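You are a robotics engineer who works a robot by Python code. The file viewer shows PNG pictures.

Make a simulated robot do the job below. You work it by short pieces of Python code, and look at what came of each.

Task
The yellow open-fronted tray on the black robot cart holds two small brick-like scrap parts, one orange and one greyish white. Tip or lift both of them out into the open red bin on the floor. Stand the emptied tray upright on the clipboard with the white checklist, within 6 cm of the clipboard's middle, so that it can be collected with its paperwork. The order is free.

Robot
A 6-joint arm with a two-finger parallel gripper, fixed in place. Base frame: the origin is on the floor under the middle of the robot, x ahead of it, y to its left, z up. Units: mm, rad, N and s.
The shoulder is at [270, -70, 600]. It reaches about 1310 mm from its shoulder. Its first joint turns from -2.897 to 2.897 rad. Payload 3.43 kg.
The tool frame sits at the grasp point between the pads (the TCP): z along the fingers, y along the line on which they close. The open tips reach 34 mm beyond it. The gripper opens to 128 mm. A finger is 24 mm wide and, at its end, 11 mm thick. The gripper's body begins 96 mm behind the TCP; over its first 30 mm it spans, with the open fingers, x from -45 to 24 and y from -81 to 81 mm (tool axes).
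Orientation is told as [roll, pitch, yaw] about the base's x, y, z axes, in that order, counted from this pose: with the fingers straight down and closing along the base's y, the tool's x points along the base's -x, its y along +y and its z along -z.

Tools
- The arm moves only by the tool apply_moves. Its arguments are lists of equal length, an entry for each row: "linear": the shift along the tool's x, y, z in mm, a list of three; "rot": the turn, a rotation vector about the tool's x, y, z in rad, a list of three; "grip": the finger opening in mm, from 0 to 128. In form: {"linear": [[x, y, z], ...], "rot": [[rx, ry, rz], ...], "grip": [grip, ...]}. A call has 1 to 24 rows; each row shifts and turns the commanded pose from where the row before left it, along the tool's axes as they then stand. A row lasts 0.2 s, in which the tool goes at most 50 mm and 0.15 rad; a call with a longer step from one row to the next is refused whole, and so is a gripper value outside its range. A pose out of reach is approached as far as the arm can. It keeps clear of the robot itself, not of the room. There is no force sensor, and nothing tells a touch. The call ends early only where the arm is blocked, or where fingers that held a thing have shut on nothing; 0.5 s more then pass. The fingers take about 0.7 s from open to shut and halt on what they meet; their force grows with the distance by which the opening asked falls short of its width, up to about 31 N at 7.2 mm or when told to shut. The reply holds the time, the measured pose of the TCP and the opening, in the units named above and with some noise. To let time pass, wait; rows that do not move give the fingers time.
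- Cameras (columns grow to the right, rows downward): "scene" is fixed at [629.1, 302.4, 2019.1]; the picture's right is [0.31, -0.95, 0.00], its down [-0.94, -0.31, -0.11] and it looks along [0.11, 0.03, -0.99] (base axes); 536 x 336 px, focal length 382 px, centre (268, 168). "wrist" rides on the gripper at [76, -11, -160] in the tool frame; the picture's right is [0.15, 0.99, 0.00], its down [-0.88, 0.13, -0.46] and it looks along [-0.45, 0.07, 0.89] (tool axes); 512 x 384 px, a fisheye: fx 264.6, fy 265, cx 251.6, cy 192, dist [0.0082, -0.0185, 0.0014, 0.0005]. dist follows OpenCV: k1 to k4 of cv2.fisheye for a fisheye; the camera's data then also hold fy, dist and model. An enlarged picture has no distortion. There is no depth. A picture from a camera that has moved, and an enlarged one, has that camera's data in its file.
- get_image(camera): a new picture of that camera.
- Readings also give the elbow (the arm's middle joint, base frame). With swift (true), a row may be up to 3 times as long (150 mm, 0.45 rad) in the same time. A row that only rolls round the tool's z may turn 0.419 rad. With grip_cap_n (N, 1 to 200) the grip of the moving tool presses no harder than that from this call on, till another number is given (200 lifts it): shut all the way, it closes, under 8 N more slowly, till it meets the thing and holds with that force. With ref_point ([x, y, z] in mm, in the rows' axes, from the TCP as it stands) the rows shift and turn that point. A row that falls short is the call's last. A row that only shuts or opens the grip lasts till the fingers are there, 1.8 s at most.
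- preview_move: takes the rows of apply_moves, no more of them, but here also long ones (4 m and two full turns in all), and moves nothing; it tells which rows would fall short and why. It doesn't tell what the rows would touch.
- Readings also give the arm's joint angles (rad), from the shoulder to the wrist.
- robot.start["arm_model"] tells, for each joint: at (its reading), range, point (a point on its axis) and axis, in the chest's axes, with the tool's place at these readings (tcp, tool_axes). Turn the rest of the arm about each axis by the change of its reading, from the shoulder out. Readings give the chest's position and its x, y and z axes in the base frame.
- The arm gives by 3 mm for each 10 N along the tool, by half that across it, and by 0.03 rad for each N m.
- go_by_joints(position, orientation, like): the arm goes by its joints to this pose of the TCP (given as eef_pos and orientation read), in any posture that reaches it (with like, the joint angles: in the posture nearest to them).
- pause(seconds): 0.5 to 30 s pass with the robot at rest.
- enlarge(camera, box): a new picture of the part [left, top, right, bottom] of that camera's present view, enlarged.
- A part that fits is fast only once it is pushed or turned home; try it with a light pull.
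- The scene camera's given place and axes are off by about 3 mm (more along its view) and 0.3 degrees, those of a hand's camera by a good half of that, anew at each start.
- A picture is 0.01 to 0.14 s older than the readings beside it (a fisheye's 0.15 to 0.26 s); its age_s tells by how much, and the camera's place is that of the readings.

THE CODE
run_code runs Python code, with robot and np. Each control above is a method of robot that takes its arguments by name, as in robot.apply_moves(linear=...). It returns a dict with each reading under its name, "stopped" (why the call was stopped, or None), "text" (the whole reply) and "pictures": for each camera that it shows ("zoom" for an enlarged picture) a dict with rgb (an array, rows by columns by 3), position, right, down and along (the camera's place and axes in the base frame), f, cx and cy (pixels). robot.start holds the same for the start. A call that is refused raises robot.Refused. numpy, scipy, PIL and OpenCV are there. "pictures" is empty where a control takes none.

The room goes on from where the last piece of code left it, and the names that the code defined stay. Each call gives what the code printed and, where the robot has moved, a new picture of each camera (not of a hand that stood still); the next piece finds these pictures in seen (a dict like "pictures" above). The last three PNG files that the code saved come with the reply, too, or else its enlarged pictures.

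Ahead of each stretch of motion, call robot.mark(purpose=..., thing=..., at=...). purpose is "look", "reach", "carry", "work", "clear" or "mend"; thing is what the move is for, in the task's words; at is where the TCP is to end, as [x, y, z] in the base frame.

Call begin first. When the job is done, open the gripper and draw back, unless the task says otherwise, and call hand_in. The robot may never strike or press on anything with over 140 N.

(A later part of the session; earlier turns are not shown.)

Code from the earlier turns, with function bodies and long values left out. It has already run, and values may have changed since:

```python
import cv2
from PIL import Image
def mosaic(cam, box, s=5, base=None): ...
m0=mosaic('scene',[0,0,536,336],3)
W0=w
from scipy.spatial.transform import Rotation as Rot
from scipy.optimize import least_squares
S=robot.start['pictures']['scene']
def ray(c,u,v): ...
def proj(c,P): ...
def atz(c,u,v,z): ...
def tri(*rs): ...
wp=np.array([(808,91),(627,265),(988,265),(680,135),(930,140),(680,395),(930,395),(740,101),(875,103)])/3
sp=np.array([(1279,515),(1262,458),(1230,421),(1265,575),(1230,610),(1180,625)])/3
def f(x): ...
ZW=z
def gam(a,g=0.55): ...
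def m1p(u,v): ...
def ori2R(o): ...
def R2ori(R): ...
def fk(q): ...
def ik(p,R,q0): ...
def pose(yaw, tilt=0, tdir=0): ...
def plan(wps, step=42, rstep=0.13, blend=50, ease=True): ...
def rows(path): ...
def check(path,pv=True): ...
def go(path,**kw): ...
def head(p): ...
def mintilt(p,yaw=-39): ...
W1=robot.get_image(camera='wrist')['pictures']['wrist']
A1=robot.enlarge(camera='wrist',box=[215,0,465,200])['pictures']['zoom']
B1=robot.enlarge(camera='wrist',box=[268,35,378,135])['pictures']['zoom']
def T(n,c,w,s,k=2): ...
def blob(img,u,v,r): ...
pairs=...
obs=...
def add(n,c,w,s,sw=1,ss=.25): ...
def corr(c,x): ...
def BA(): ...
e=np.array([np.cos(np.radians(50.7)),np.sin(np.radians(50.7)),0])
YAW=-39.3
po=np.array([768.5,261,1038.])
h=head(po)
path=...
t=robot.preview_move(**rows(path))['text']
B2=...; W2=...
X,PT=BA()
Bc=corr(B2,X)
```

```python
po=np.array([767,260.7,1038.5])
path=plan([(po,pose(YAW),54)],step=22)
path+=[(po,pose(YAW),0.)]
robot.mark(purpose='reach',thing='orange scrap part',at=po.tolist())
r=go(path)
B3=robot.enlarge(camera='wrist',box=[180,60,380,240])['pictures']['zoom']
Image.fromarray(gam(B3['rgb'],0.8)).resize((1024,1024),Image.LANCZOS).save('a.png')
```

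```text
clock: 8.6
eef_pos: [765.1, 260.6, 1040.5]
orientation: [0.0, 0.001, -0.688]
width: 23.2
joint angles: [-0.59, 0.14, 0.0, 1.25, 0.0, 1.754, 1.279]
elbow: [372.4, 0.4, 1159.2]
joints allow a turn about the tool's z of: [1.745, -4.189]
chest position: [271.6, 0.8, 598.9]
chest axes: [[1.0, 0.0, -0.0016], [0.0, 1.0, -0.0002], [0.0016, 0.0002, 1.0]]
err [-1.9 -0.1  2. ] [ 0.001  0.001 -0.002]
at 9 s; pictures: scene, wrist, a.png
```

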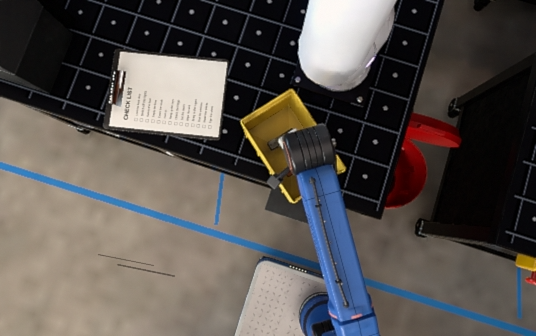

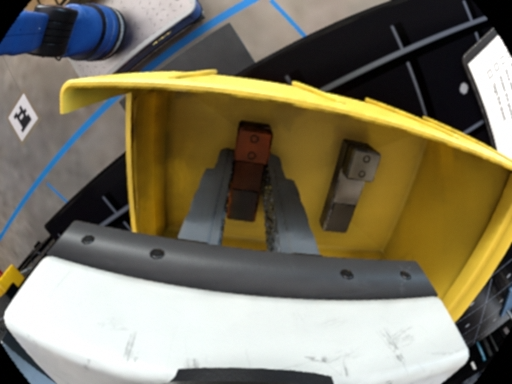

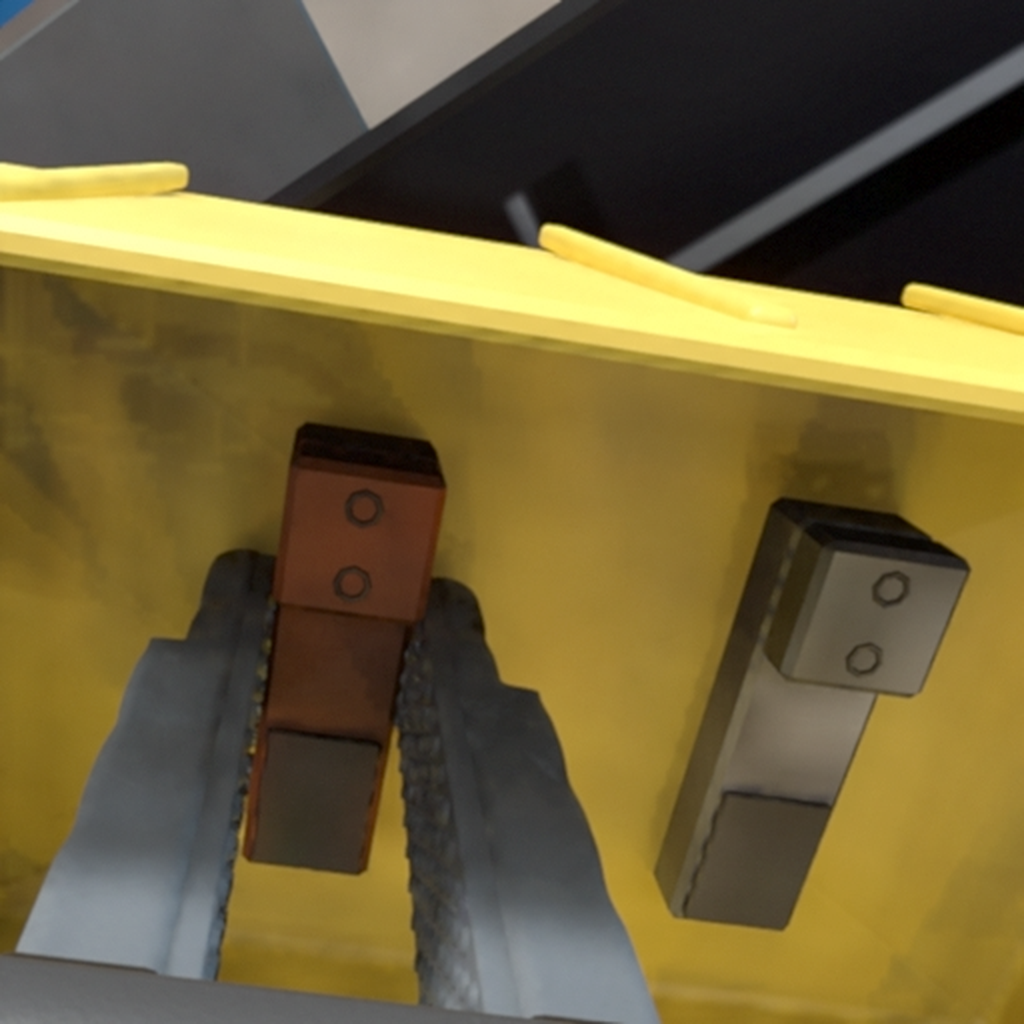

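```python
BIN=np.array([950,-152.])
def tobin(p,z):
    a=[768,255,1192];b=[915,-130,1165]
    return plan([([*p[:2],1105],pose(YAW),0),(a,pose(YAW,9,head(a)),0),(b,pose(YAW,8,head(b)),0),([*BIN,1020],pose(YAW),0),([*BIN,z],pose(YAW),0)],blend=[20,40,70,60],step=45)
path=tobin(po,800)
check(path,pv=False)
t=robot.preview_move(**rows(path[:24]))['text'];print(t,len(path))
if 'every row is in reach' in t:
    robot.mark(purpose='carry',thing='orange scrap part',at=[950,-152,430])
    r=go(path)
```

```text
[ 767.  261. 1063.] [ 0.    0.   -0.69] 0 [-0.59  0.15  1.19 -0.    1.8   1.27] 0.0 elbow [ 380.    4. 1159.]
[ 767.  260. 1106.] [ 0.   -0.   -0.69] 0 [-0.59  0.19  1.05 -0.    1.9   1.27] 0.0 elbow [ 395.   14. 1154.]
[ 768.  258. 1150.] [ 0.08 -0.02 -0.69] 0 [-0.58  0.19  0.95 -0.    1.92  1.27] 0.0 elbow [ 397.   14. 1154.]
[ 774.  239. 1186.] [ 0.15 -0.05 -0.69] 0 [-0.55  0.19  0.87  0.    1.93  1.24] 0.0 elbow [ 398.    9. 1154.]
[ 789.  199. 1188.] [ 0.14 -0.06 -0.69] 0 [-0.48  0.18  0.87  0.    1.94  1.16] 0.0 elbow [ 399.   -2. 1156.]
[ 805.  158. 1185.] [ 0.13 -0.06 -0.69] 0 [-0.4   0.17  0.89  0.    1.93  1.09] 0.0 elbow [ 399.  -14. 1157.]
[ 820.  118. 1182.] [ 0.12 -0.07 -0.69] 0 [-0.33  0.17  0.9   0.01  1.93  1.01] 0.0 elbow [ 402.  -25. 1157.]
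[ 836.   77. 1180.] [ 0.12 -0.08 -0.69] 0 [-0.25  0.17  0.9   0.01  1.93  0.94] 0.0 elbow [ 407.  -34. 1157.]
[ 851.   36. 1177.] [ 0.11 -0.09 -0.69] 0 [-0.18  0.18  0.9   0.01  1.92  0.87] 0.0 elbow [ 416.  -43. 1155.]
[ 867.   -4. 1174.] [ 0.1  -0.09 -0.69] 0 [-0.11  0.2   0.88  0.    1.93  0.79] 0.0 elbow [ 427.  -52. 1152.]
[ 883.  -45. 1171.] [ 0.09 -0.1  -0.69] 0 [-0.04  0.22  0.85  0.    1.93  0.73] 0.0 elbow [ 441.  -63. 1148.]
[ 898.  -85. 1166.] [ 0.09 -0.11 -0.69] 0 [0.03 0.25 0.82 0.   1.93 0.66] 0.0 elbow [ 456.  -74. 1143.]
[ 915. -120. 1146.] [ 0.07 -0.11 -0.69] 0 [ 0.08  0.27  0.85 -0.    1.89  0.61] 0.0 elbow [ 464.  -84. 1140.]
[ 928. -138. 1109.] [ 0.05 -0.07 -0.69] 0 [0.1  0.28 0.91 0.   1.86 0.58] 0.0 elbow [ 473.  -90. 1137.]
[ 938. -145. 1067.] [ 0.03 -0.04 -0.69] 0 [0.11 0.29 0.99 0.   1.81 0.57] 0.0 elbow [ 475.  -92. 1136.]
[ 946. -149. 1025.] [ 0.   -0.   -0.69] 0 [0.12 0.3  1.07 0.   1.77 0.57] 0.0 elbow [ 479.  -94. 1134.]
[ 950. -152.  981.] [ 0.    0.   -0.69] 0 [ 0.12  0.29  1.18 -0.    1.67  0.56] 0.0 elbow [ 473.  -94. 1137.]
[ 950. -152.  937.] [ 0.    0.   -0.69] 0 [ 0.12  0.27  1.29 -0.    1.58  0.56] 0.0 elbow [ 466.  -93. 1139.]
[ 950. -152.  894.] [ 0.    0.   -0.69] 0 [ 0.12  0.27  1.38 -0.    1.49  0.56] 0.0 elbow [ 464.  -93. 1140.]
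[ 950. -152.  850.] [ 0.    0.   -0.69] 0 [ 0.12  0.27  1.47 -0.    1.4   0.56] 0.0 elbow [ 465.  -93. 1140.]
[ 950. -152.  817.] [ 0.    0.   -0.69] 0 [ 0.12  0.28  1.53 -0.    1.34  0.56] 0.0 elbow [ 469.  -93. 1138.]
[ 950. -152.  800.] [ 0.    0.   -0.69] 0 [ 0.12  0.28  1.56 -0.    1.3   0.56] 0.0 elbow [ 472.  -94. 1137.]
every row is in reach 22
clock: 14.1
eef_pos: [948.4, -151.4, 803.5]
orientation: [0.002, -0.004, -0.687]
width: 23.2
joint angles: [0.119, 0.274, 0.0, 1.557, -0.002, 1.306, 0.569]
elbow: [466.3, -93.4, 1139.3]
joints allow a turn about the tool's z of: [2.443, -3.491]
chest position: [271.6, -0.3, 598.9]
chest axes: [[1.0, 0.0, -0.0019], [0.0, 1.0, 0.0009], [0.0019, -0.0009, 1.0]]
err [-1.6  0.6  3.5] [-0.001 -0.004 -0.001]
at 14 s; pictures: scene, wrist
```

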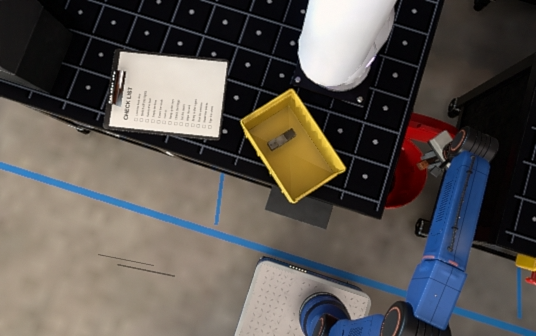

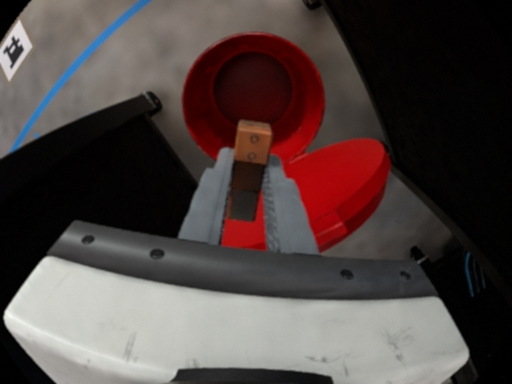

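```python
W4=robot.get_image(camera='wrist')['pictures']['wrist']
wp4=[(255,32),(182,102),(325,103),(203,53),(305,52),(200,148),(309,145)]
def f(x):
    return [np.linalg.norm(atz(c,*p,x[2])[:2]-x[:2])-x[3] for c,ps in ((W0,wp),(S,sp),(W4,wp4)) for p in ps]
s=least_squares(f,[950,-150,300,170]);print('bin',s.x,s.fun)
print('handle',tri(ray(W0,733/3,540/3),ray(W4,371,198)),tri(ray(W0,912/3,562/3),ray(W4,345,226)))
im=cv2.resize(gam(W4['rgb'],.6),None,fx=3,fy=3,interpolation=cv2.INTER_CUBIC)
for a in np.linspace(0,6.28,40):
    u=proj(W4,[s.x[0]+s.x[3]*np.cos(a),s.x[1]+s.x[3]*np.sin(a),s.x[2]])[0]*3;cv2.circle(im,tuple(u.astype(int)),2,(0,255,0),-1)
for zz in range(0,760,60):
    u=proj(W4,[*BIN,zz])[0]*3;cv2.circle(im,tuple(u.astype(int)),3,(0,255,255),-1)
Image.fromarray(im).save('a.png')
path=plan([([*BIN,430],pose(YAW),0)],step=45);check(path)
```

```text
bin [ 964.966 -151.925  329.268  171.785] [-1.472 -1.167  0.392  3.09  -2.03   2.605 -0.222  0.576 -0.201 -2.957
 -3.261 -0.409 -0.483 -1.674 -4.869  1.06   3.668 -0.228  1.435  2.15
  4.149 -0.152]
handle (array([ 949.016, -153.973,  922.077]), [59.7, 59.7]) (array([1064.731, -108.511,  740.644]), [3.0, 3.0])
[ 950. -152.  777.] [ 0.    0.   -0.69] 0 [ 0.12  0.29  1.59 -0.    1.26  0.56] 0.0 elbow [ 476.  -94. 1136.]
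[ 950. -152.  734.] [ 0.    0.   -0.69] 0 [ 0.12  0.31  1.66 -0.    1.18  0.56] 0.0 elbow [ 486.  -95. 1131.]
[ 950. -152.  692.] [ 0.    0.   -0.69] 0 [ 0.12  0.34  1.71 -0.    1.1   0.56] 0.0 elbow [ 499.  -97. 1126.]
[ 950. -152.  649.] [ 0.    0.   -0.69] 0 [ 0.12  0.37  1.76 -0.    1.02  0.56] 0.0 elbow [ 515.  -99. 1119.]
[ 950. -152.  606.] [ 0.    0.   -0.69] 0 [ 0.12  0.4   1.8  -0.    0.94  0.56] 0.0 elbow [ 533. -101. 1109.]
[ 950. -152.  564.] [ 0.    0.   -0.69] 0 [ 0.12  0.44  1.84 -0.    0.86  0.56] 0.0 elbow [ 554. -104. 1098.]
[ 950. -152.  521.] [ 0.    0.   -0.69] 0 [ 0.12  0.49  1.87 -0.    0.79  0.56] 0.0 elbow [ 576. -106. 1085.]
[ 950. -152.  479.] [ 0.    0.   -0.69] 0 [ 0.12  0.54  1.89 -0.    0.71  0.56] 0.0 elbow [ 599. -109. 1069.]
[ 950. -152.  447.] [ 0.    0.   -0.69] 0 [ 0.12  0.58  1.9  -0.    0.66  0.56] 0.0 elbow [ 618. -112. 1055.]
[ 950. -152.  430.] [ 0.    0.   -0.69] 0 [ 0.12  0.6   1.91 -0.    0.63  0.56] 0.0 elbow [ 628. -113. 1047.]
every row is in reach
at 14 s; pictures: scene, wrist, a.png
```

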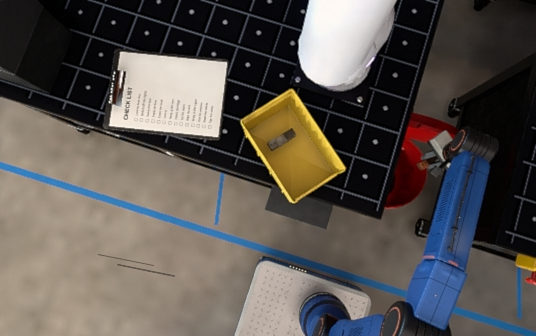

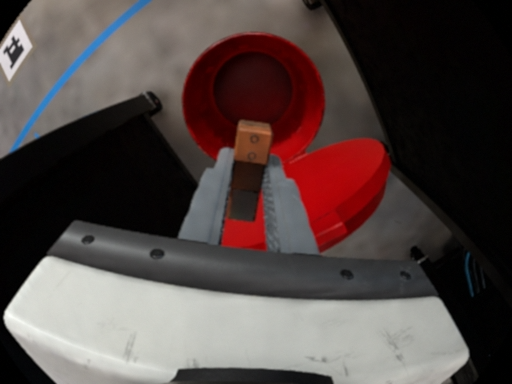

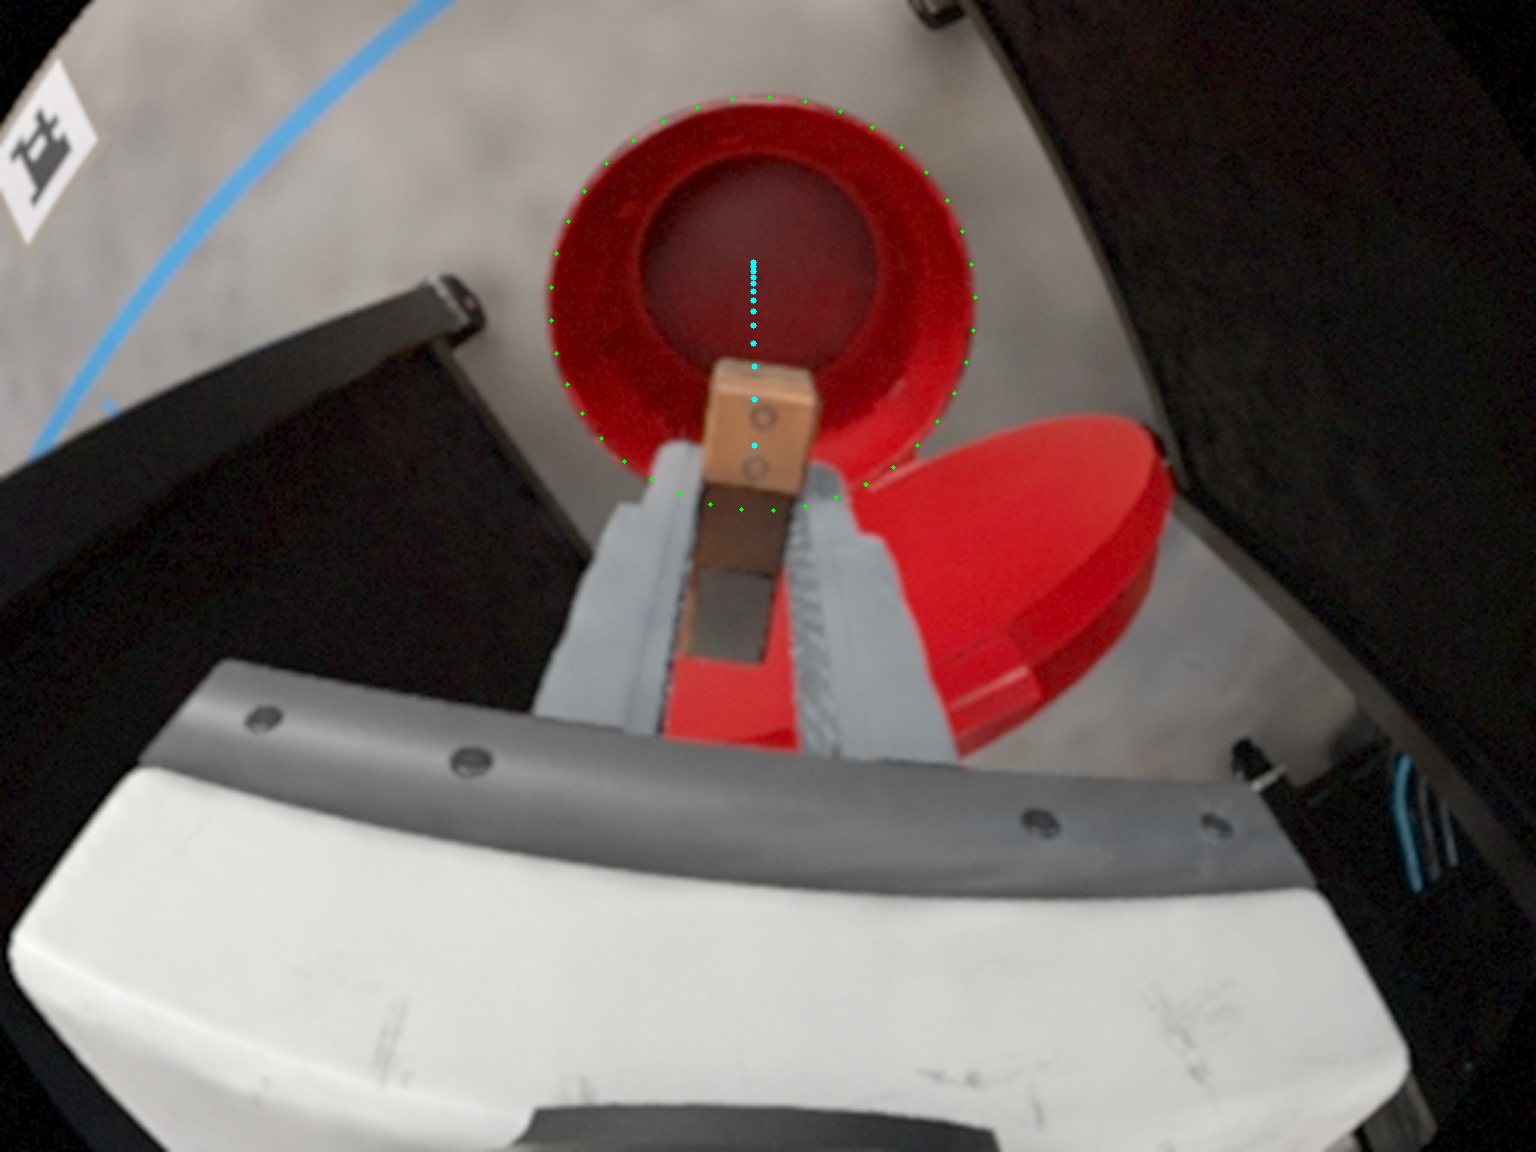

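```python
print('lid edge',tri(ray(W0,915/3,541/3),ray(W4,985/3,628/3)),atz(W4,900/3,680/3,735),atz(W0,822/3,527/3,735))
DROP=np.array([915,-150,420.])
path=plan([([915,-150,680],pose(YAW),0),(DROP,pose(YAW),0)],step=45,blend=50)
t=robot.preview_move(**rows(path))['text'];print(t,len(path))
if 'every row is in reach' in t:
    robot.mark(purpose='carry',thing='orange scrap part',at=DROP.tolist())
    r=go(path)
    if not r['stopped'] and np.linalg.norm(np.array(r['eef_pos'])-DROP)<10:
        robot.mark(purpose='clear',thing='orange scrap part',at=DROP.tolist())
        r=go([(DROP,pose(YAW),54.)])
```

```text
lid edge (array([1053.554, -111.513,  725.217]), [5.1, 5.1]) [1045.298 -149.443  735.   ] [1053.349 -157.395  735.   ]
every row is in reach 10
clock: 16.7
eef_pos: [914.8, -150.9, 422.8]
orientation: [0.002, -0.004, -0.687]
width: 23.2
joint angles: [0.124, 0.562, 0.0, 2.002, -0.002, 0.572, 0.565]
elbow: [611.3, -111.9, 1061.2]
joints allow a turn about the tool's z of: [2.443, -3.491]
chest position: [271.7, -0.4, 598.9]
chest axes: [[1.0, 0.0, -0.002], [0.0, 1.0, 0.001], [0.002, -0.001, 1.0]]
err [-0.2 -0.9  2.8] [-0.001 -0.004 -0.001]
clock: 17.3
eef_pos: [915.2, -150.7, 422.5]
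orientation: [0.002, -0.002, -0.687]
width: 54.1
joint angles: [0.124, 0.564, 0.0, 2.0, 0.0, 0.574, 0.565]
elbow: [609.4, -111.3, 1062.6]
joints allow a turn about the tool's z of: [2.443, -3.491]
chest position: [271.7, -0.4, 598.8]
chest axes: [[1.0, 0.0, -0.002], [0.0, 1.0, 0.001], [0.002, -0.001, 1.0]]
err [ 0.2 -0.7  2.5] [ 0.    -0.003 -0.001]
at 18 s; pictures: scene, wrist
```

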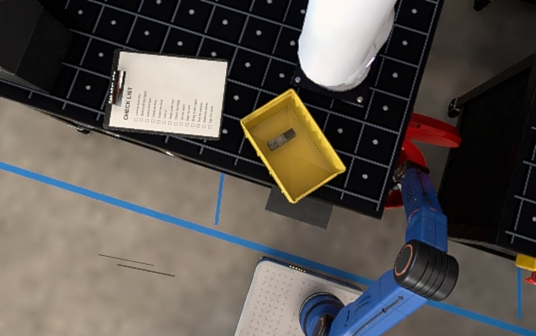

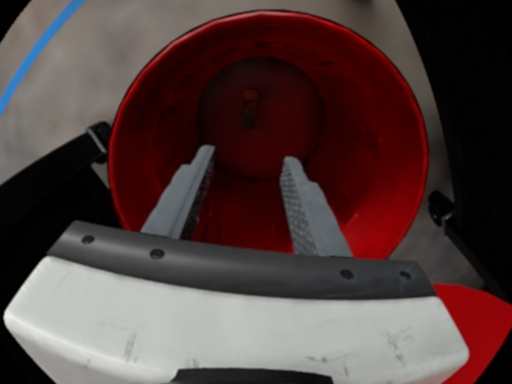

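```python
pg=np.array([817.5,323,1038.])
a=[803,305,1188];b=[895,-125,1165]
path=plan([([915,-150,1020],pose(YAW),54),(b,pose(YAW,8,head(b)),54),(a,pose(YAW,13,head(a)),54),([*pg[:2],1082],pose(YAW),54),([*pg[:2],1065],pose(YAW),54)],blend=[60,70,35,8],step=45)
check(path,pv=False)
# preview in long rows
sub=path[::2]+[path[-1]]
t=robot.preview_move(**rows(sub))['text'];print(t,len(path))
if 'every row is in reach' in t:
    robot.mark(purpose='reach',thing='greyish white scrap part',at=pg.tolist())
    r=go(path)
    B5=robot.enlarge(camera='wrist',box=[180,50,360,220])['pictures']['zoom']
    im=cv2.resize(gam(B5['rgb'],.8),None,fx=2,fy=2,interpolation=cv2.INTER_CUBIC)
    for d in (-12,0,12):
        u=proj(B5,np.array([*pg[:2],1016])+d*e)[0]*2;cv2.circle(im,tuple(u.astype(int)),4,(0,255,255),-1)
    Image.fromarray(im).save('a.png')
```

```text
[ 915. -150.  445.] [ 0.    0.   -0.69] 54 [ 0.12  0.54  1.99 -0.    0.61  0.56] 0.0 elbow [ 600. -111. 1068.]
[ 915. -150.  489.] [ 0.    0.   -0.69] 54 [ 0.12  0.48  1.97 -0.    0.69  0.56] 0.0 elbow [ 572. -107. 1087.]
[ 915. -150.  534.] [ 0.    0.   -0.69] 54 [ 0.12  0.43  1.94 -0.    0.77  0.56] 0.0 elbow [ 545. -104. 1103.]
[ 915. -150.  579.] [ 0.    0.   -0.69] 54 [ 0.12  0.38  1.91 -0.    0.85  0.56] 0.0 elbow [ 521. -101. 1116.]
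[ 915. -150.  623.] [ 0.    0.   -0.69] 54 [ 0.12  0.33  1.87 -0.    0.94  0.56] 0.0 elbow [ 498.  -98. 1126.]
[ 915. -150.  668.] [ 0.    0.   -0.69] 54 [ 0.12  0.3   1.82 -0.    1.02  0.56] 0.0 elbow [ 479.  -95. 1134.]
[ 915. -150.  713.] [ 0.    0.   -0.69] 54 [ 0.12  0.27  1.77 -0.    1.11  0.56] 0.0 elbow [ 462.  -93. 1141.]
[ 915. -150.  757.] [ 0.    0.   -0.69] 54 [ 0.12  0.24  1.71 -0.    1.2   0.56] 0.0 elbow [ 449.  -92. 1145.]
[ 915. -150.  802.] [ 0.    0.   -0.69] 54 [ 0.12  0.22  1.64 -0.    1.28  0.56] 0.0 elbow [ 438.  -90. 1149.]
[ 915. -150.  847.] [ 0.    0.   -0.69] 54 [ 0.12  0.21  1.56 -0.    1.37  0.56] 0.0 elbow [ 432.  -89. 1151.]
[ 915. -150.  891.] [ 0.    0.   -0.69] 54 [ 0.12  0.21  1.48 -0.    1.46  0.56] 0.0 elbow [ 429.  -89. 1152.]
[ 915. -150.  936.] [ 0.    0.   -0.69] 54 [ 0.12  0.21  1.38 -0.    1.55  0.56] 0.0 elbow [ 430.  -89. 1151.]
[ 915. -150.  981.] [ 0.    0.   -0.69] 54 [ 0.12  0.22  1.28 -0.    1.65  0.56] 0.0 elbow [ 436.  -90. 1150.]
[ 913. -147. 1025.] [ 0.   -0.   -0.69] 54 [0.12 0.23 1.17 0.   1.74 0.57] 0.0 elbow [ 442.  -90. 1148.]
[ 908. -141. 1069.] [ 0.03 -0.04 -0.69] 54 [0.11 0.23 1.08 0.   1.79 0.57] 0.0 elbow [ 441.  -89. 1148.]
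[ 902. -133. 1113.] [ 0.05 -0.07 -0.69] 54 [0.1  0.23 0.98 0.   1.84 0.59] 0.0 elbow [ 442.  -87. 1148.]
[ 893. -110. 1150.] [ 0.08 -0.12 -0.69] 54 [ 0.06  0.22  0.91 -0.    1.87  0.62] 0.0 elbow [ 438.  -80. 1149.]
[ 883.  -71. 1167.] [ 0.1  -0.11 -0.69] 54 [0.01 0.21 0.87 0.01 1.91 0.68] 0.0 elbow [ 436.  -70. 1150.]
[ 874.  -27. 1170.] [ 0.11 -0.1  -0.69] 54 [-0.07  0.2   0.89  0.01  1.9   0.76] 0.0 elbow [ 426.  -59. 1153.]
[ 865.   17. 1173.] [ 0.12 -0.1  -0.69] 54 [-0.14  0.19  0.9   0.01  1.9   0.83] 0.0 elbow [ 419.  -48. 1154.]
[ 855.   60. 1175.] [ 0.14 -0.09 -0.69] 54 [-0.21  0.18  0.9   0.02  1.89  0.9 ] 0.0 elbow [ 415.  -38. 1155.]
[ 846.  104. 1177.] [ 0.15 -0.09 -0.69] 54 [-0.29  0.18  0.9   0.02  1.89  0.98] 0.0 elbow [ 413.  -27. 1155.]
[ 837.  147. 1180.] [ 0.17 -0.08 -0.69] 54 [-0.36  0.19  0.88  0.01  1.88  1.05] 0.0 elbow [ 414.  -15. 1153.]
[ 827.  191. 1182.] [ 0.18 -0.08 -0.69] 54 [-0.43  0.21  0.85  0.01  1.88  1.12] 0.0 elbow [ 418.   -1. 1151.]
[ 818.  235. 1184.] [ 0.2  -0.07 -0.69] 54 [-0.5   0.23  0.82  0.01  1.89  1.19] 0.0 elbow [ 423.   15. 1147.]
[ 809.  278. 1186.] [ 0.21 -0.06 -0.69] 54 [-0.57  0.26  0.77  0.    1.89  1.26] 0.0 elbow [ 431.   35. 1142.]
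[ 807.  310. 1159.] [ 0.16 -0.04 -0.69] 54 [-0.61  0.29  0.78 -0.    1.9   1.3 ] 0.0 elbow [ 440.   51. 1135.]
[ 813.  317. 1116.] [ 0.07 -0.02 -0.69] 54 [-0.62  0.31  0.85 -0.    1.91  1.3 ] 0.0 elbow [ 448.   58. 1131.]
[ 817.  323. 1083.] [ 0.   -0.   -0.69] 54 [-0.62  0.33  0.89 -0.    1.91  1.31] 0.0 elbow [ 456.   64. 1127.]
[ 818.  323. 1065.] [ 0.    0.   -0.69] 54 [-0.62  0.32  0.96 -0.    1.87  1.31] 0.0 elbow [ 449.   59. 1130.]
every row is in reach 30
clock: 24.0
eef_pos: [825.6, 190.6, 1182.9]
orientation: [0.185, -0.077, -0.698]
width: 54.1
joint angles: [-0.435, 0.204, 0.0, 0.848, 0.01, 1.888, 1.129]
elbow: [413.9, -2.2, 1151.6]
joints allow a turn about the tool's z of: [1.745, -4.014]
chest position: [271.5, 0.2, 599.0]
chest axes: [[1.0, 0.0001, -0.0016], [-0.0001, 1.0, 0.0001], [0.0016, -0.0001, 1.0]]
err [-1.775 -0.476  0.994] [ 0.001 -0.003 -0.005]
clock: 25.6
eef_pos: [817.0, 322.7, 1066.6]
orientation: [0.0, 0.001, -0.688]
width: 54.1
joint angles: [-0.623, 0.314, 0.0, 0.953, -0.002, 1.873, 1.311]
elbow: [448.3, 58.8, 1131.2]
joints allow a turn about the tool's z of: [1.571, -4.189]
chest position: [270.1, 0.5, 597.8]
chest axes: [[1.0, 0.0002, -0.0017], [-0.0002, 1.0, -0.0004], [0.0017, 0.0004, 1.0]]
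err [-0.5 -0.3  1.6] [ 0.001  0.001 -0.002]
at 26 s; pictures: scene, wrist, a.png
```

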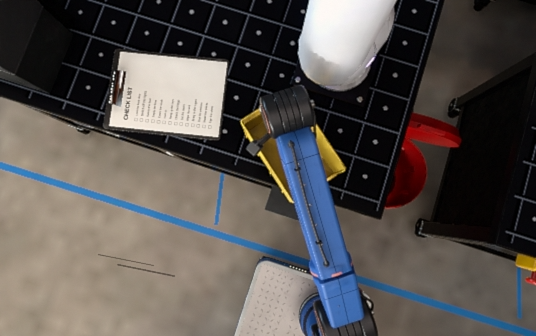

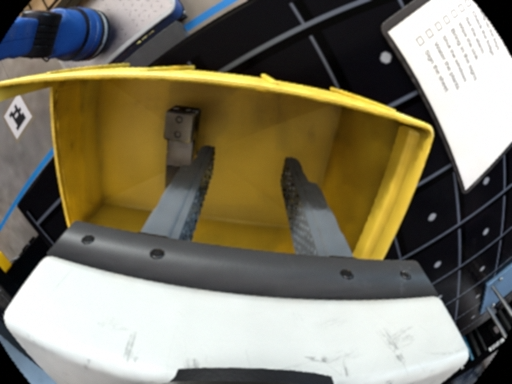

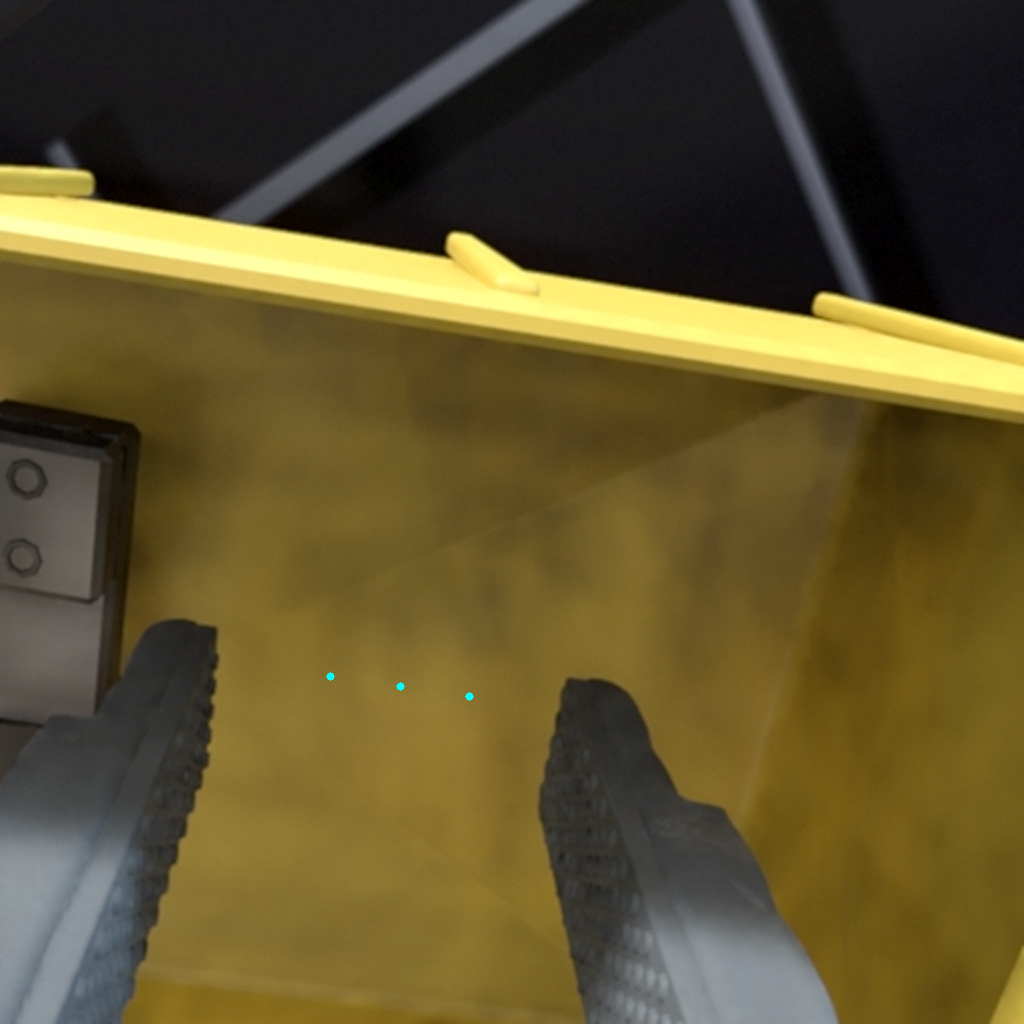

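```python
W5=robot.get_image(camera='wrist')['pictures']['wrist']
B6=robot.enlarge(camera='wrist',box=[130,90,240,200])['pictures']['zoom']
Image.fromarray(gam(B6['rgb'],0.8)).resize((1024,1024),Image.LANCZOS).save('a.png')
print(atz(B5,26/2,479/2,1028),atz(B5,22/2,557/2,1028))
print('earlier B3 grey',atz(B3,890/2,589/2,1028),atz(B3,863/2,659/2,1028),'orange',atz(B3,364/2,508/2,1028),atz(B3,352/2,582/2,1028))
im=cv2.resize(gam(W5['rgb'],.7),None,fx=3,fy=3,interpolation=cv2.INTER_CUBIC)
for n in ('rBL','rFL','rBR','lipL','fBR','d4','g1','g2','pa1','pa2'):
    u=proj(W5,PT[n])[0]*3;cv2.circle(im,tuple(u.astype(int)),4,(0,255,255),-1)
Image.fromarray(im).save('b.png')
Image.fromarray(mosaic('scene',[225,75,360,215],6)).save('c.png')
```

```text
[ 757.073  294.152 1028.   ] [ 765.999  286.301 1028.   ]
earlier B3 grey [ 796.085  341.154 1028.   ] [ 805.302  333.507 1028.   ] orange [ 742.852  277.275 1028.   ] [ 751.988  269.695 1028.   ]
at 26 s; pictures: a.png, b.png, c.png
```

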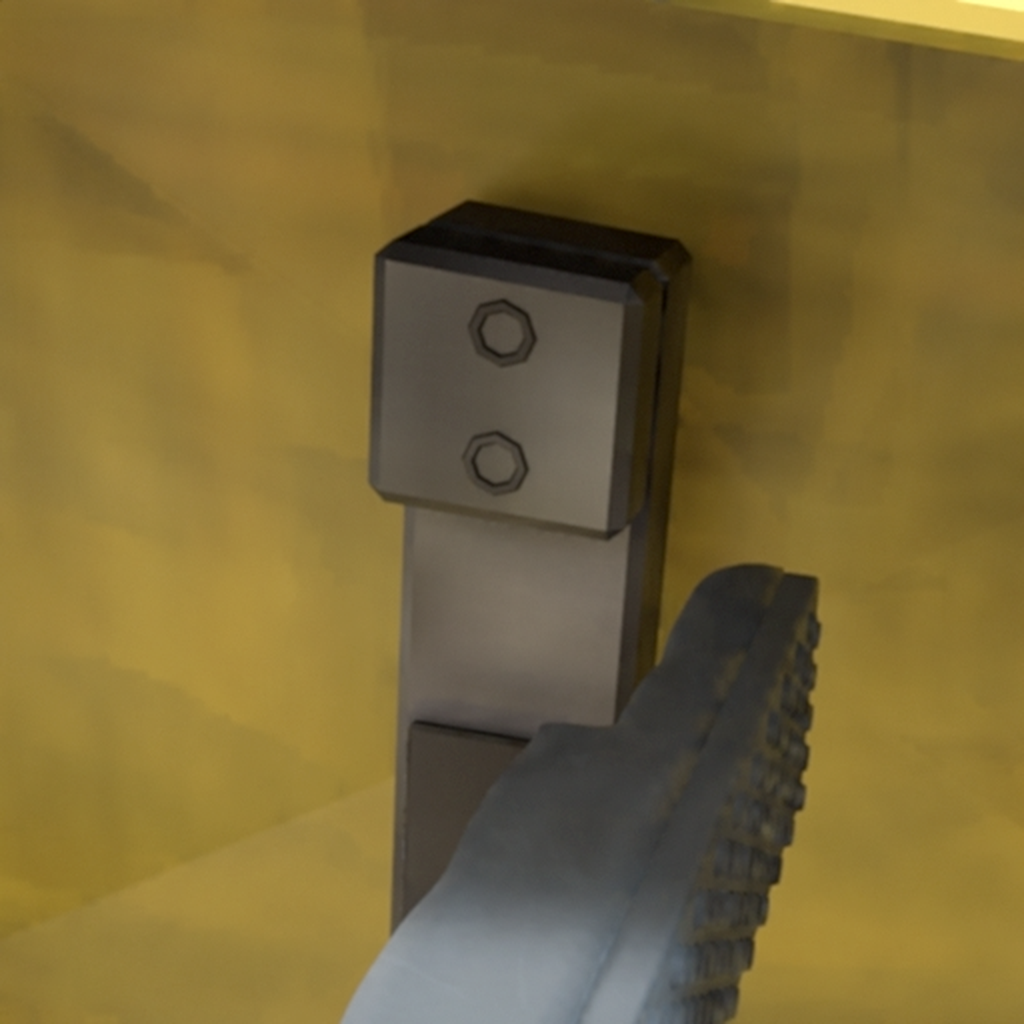

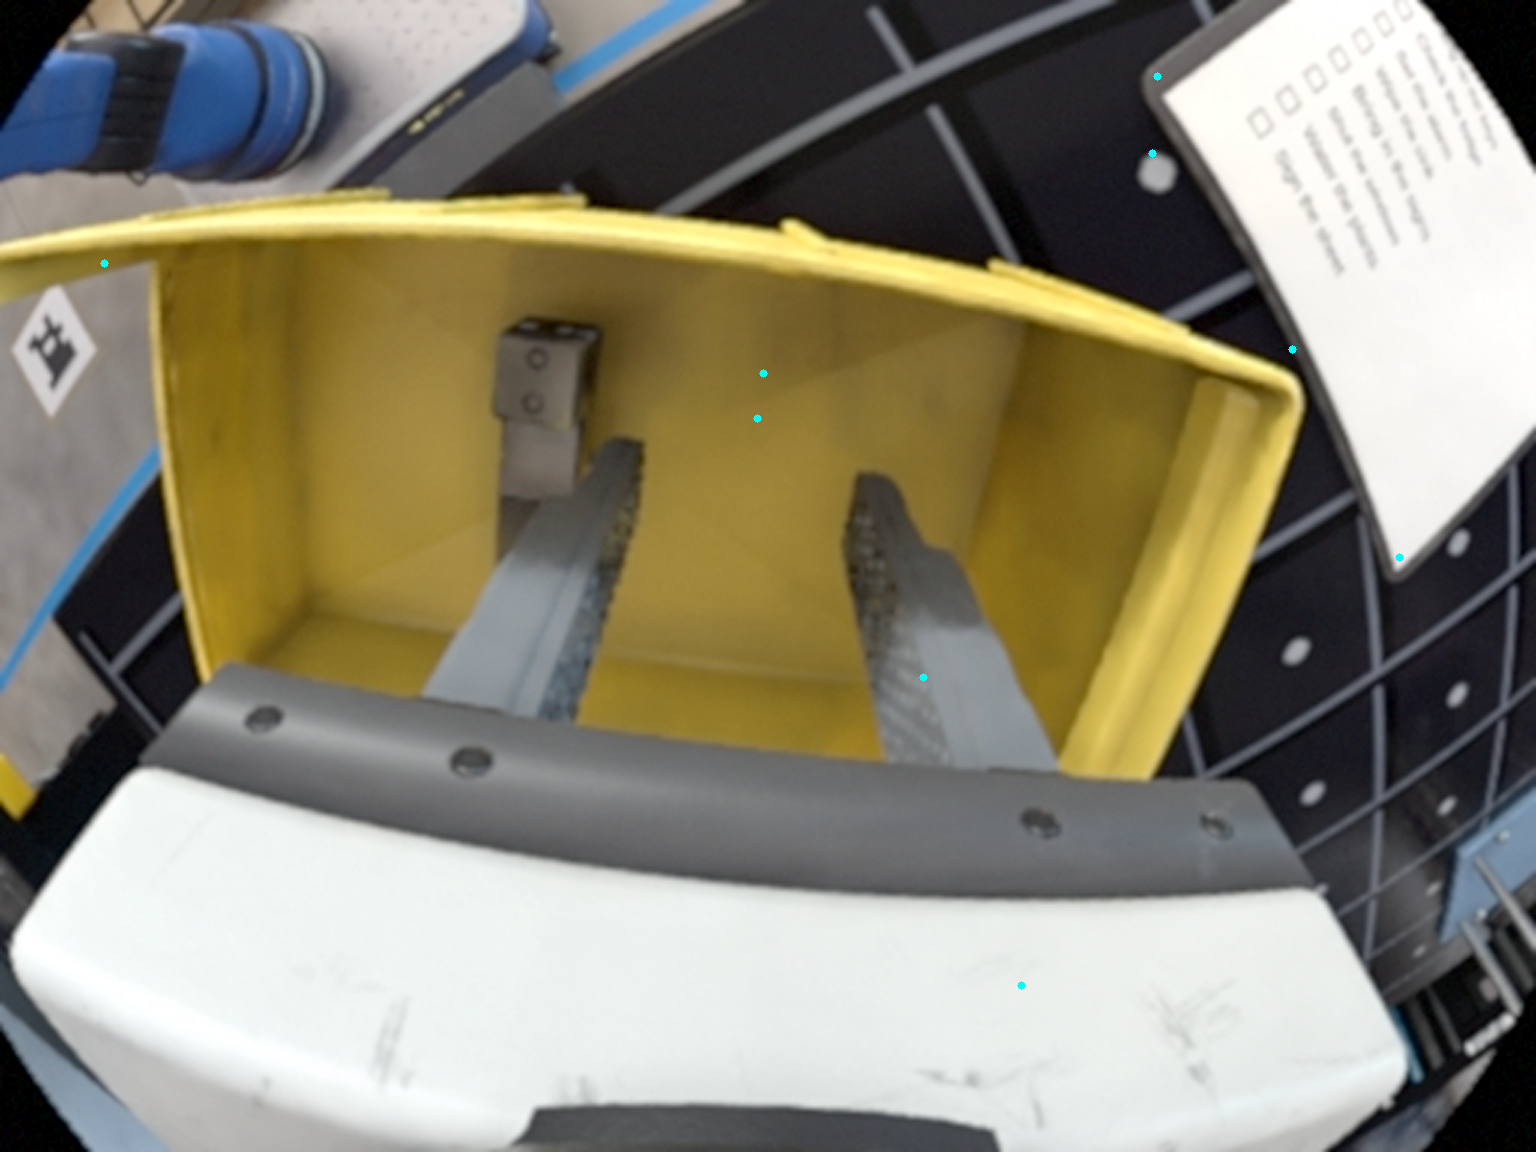

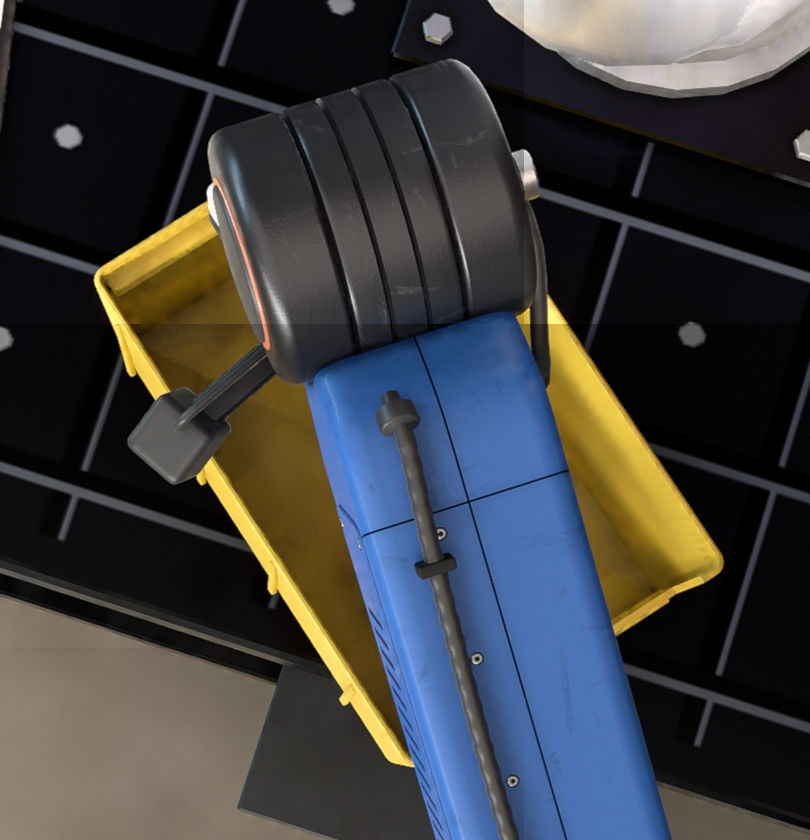

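```python
print(atz(B6,502/2,332/2,1028),atz(B6,495/2,463/2,1028)); d=atz(B6,393/2,920/2,1015)-atz(B6,405/2,515/2,1015);print(np.degrees(np.arctan2(d[1],d[0])))
pg=np.array([780.5,276.5,1038.])
path=plan([([813,317.5,1082],pose(YAW),54),([*pg[:2],1082],pose(YAW),54),([*pg[:2],1068],pose(YAW),54)],blend=[8,7],step=17)
check(path,pv=False)
t=robot.preview_move(**rows(path))['text'];print(t,len(path))
if 'every row is in reach' in t:
    robot.mark(purpose='reach',thing='greyish white scrap part',at=pg.tolist())
    r=go(path)
    B5=robot.enlarge(camera='wrist',box=[180,50,360,220])['pictures']['zoom']
    im=cv2.resize(gam(B5['rgb'],.8),None,fx=2,fy=2,interpolation=cv2.INTER_CUBIC)
    for d in (-12,0,12):
        u=proj(B5,np.array([*pg[:2],1016])+d*e)[0]*2;cv2.circle(im,tuple(u.astype(int)),4,(0,255,255),-1)
    Image.fromarray(im).save('a.png')
```

```text
[ 756.984  294.185 1028.   ] [ 766.027  286.196 1028.   ]
-41.19458571751335
[ 816.  321. 1072.] [ 0.    0.   -0.69] 54 [-0.62  0.32  0.94 -0.    1.88  1.31] 0.0 elbow [ 449.   59. 1130.]
[ 810.  313. 1082.] [ 0.    0.   -0.69] 54 [-0.62  0.3   0.94 -0.    1.9   1.3 ] 0.0 elbow [ 445.   55. 1133.]
[ 801.  302. 1082.] [ 0.    0.   -0.69] 54 [-0.61  0.27  0.98 -0.    1.89  1.3 ] 0.0 elbow [ 433.   45. 1139.]
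[ 792.  291. 1082.] [ 0.    0.   -0.69] 54 [-0.6   0.25  1.02 -0.    1.87  1.29] 0.0 elbow [ 420.   35. 1145.]
[ 784.  280. 1082.] [ 0.    0.   -0.69] 54 [-0.6   0.22  1.06 -0.    1.86  1.28] 0.0 elbow [ 408.   25. 1150.]
[ 780.  276. 1074.] [ 0.    0.   -0.69] 54 [-0.6   0.2   1.1  -0.    1.84  1.28] 0.0 elbow [ 401.   20. 1152.]
[ 780.  276. 1068.] [ 0.    0.   -0.69] 54 [-0.6   0.2   1.12 -0.    1.83  1.28] 0.0 elbow [ 399.   18. 1153.]
every row is in reach 7
clock: 28.3
eef_pos: [779.7, 276.0, 1069.8]
orientation: [0.001, 0.001, -0.688]
width: 54.1
joint angles: [-0.599, 0.195, 0.0, 1.114, -0.002, 1.831, 1.286]
elbow: [400.2, 15.8, 1153.3]
joints allow a turn about the tool's z of: [1.571, -4.189]
chest position: [270.1, 0.3, 597.9]
chest axes: [[1.0, 0.0, -0.0016], [0.0, 1.0, -0.0002], [0.0016, 0.0002, 1.0]]
err [-0.8 -0.5  1.8] [ 0.001  0.    -0.002]
at 28 s; pictures: scene, wrist, a.png
```

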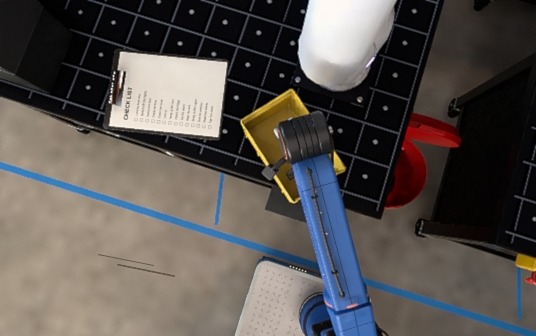

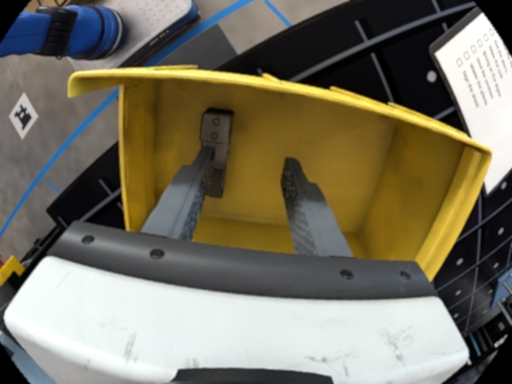

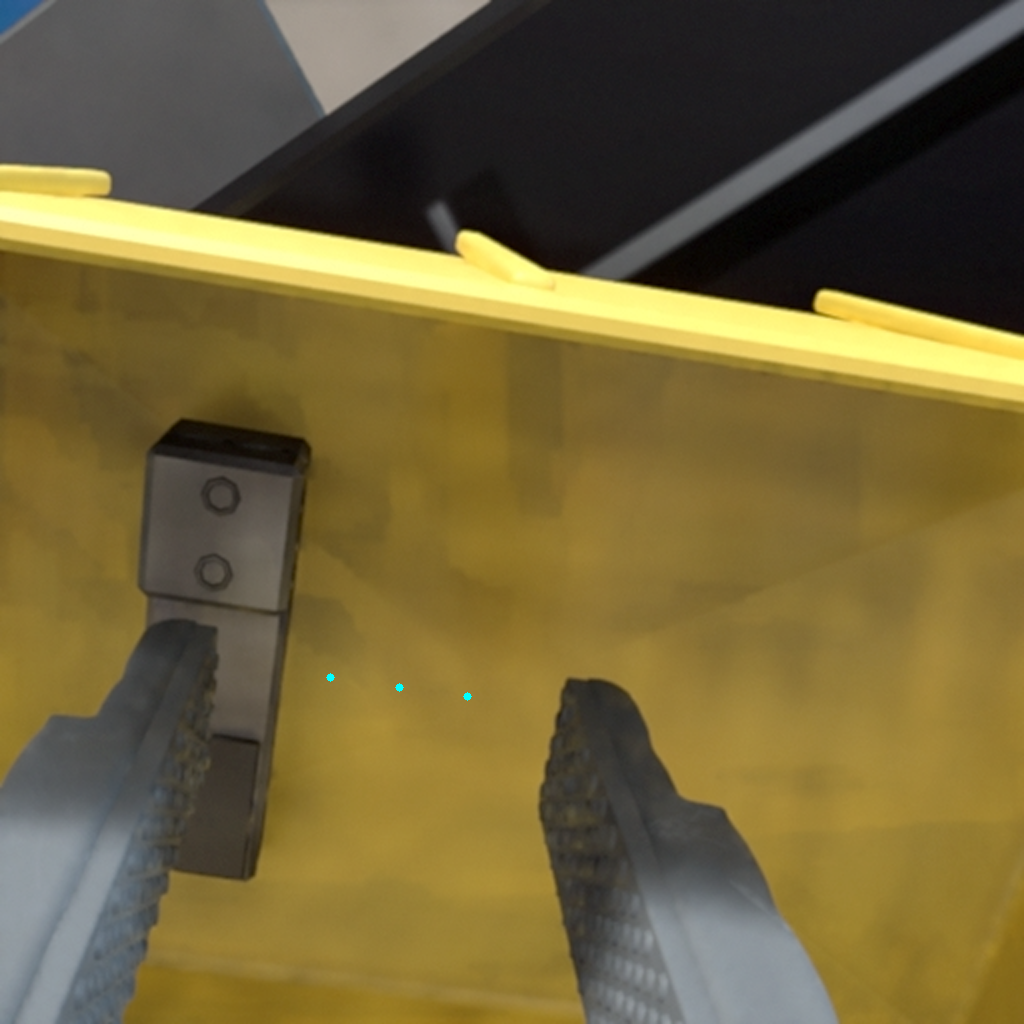

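```python
print('now',atz(B5,220/2,495/2,1028),atz(B5,213/2,571/2,1028))
B7=robot.enlarge(camera='wrist',box=[140,80,280,220])['pictures']['zoom']
r=robot.pause(seconds=0.8);print(r['text'])
B8=robot.enlarge(camera='wrist',box=[140,80,280,220])['pictures']['zoom']
Image.fromarray(gam(B7['rgb'],0.8)).resize((1024,1024),Image.LANCZOS).save('a.png')
Image.fromarray(gam(B8['rgb'],0.8)).resize((1024,1024),Image.LANCZOS).save('b.png')
```

```text
now [ 735.904  271.246 1028.   ] [ 745.043  263.606 1028.   ]
clock: 29.1
eef_pos: [779.6, 276.0, 1069.9]
orientation: [0.001, 0.001, -0.688]
width: 54.1
joint angles: [-0.599, 0.194, 0.0, 1.114, -0.002, 1.831, 1.286]
elbow: [400.2, 15.8, 1153.3]
chest position: [270.1, 0.3, 597.9]
chest axes: [[1.0, 0.0, -0.0016], [0.0, 1.0, -0.0002], [0.0016, 0.0002, 1.0]]
at 29 s; pictures: scene, wrist, a.png, b.png
```

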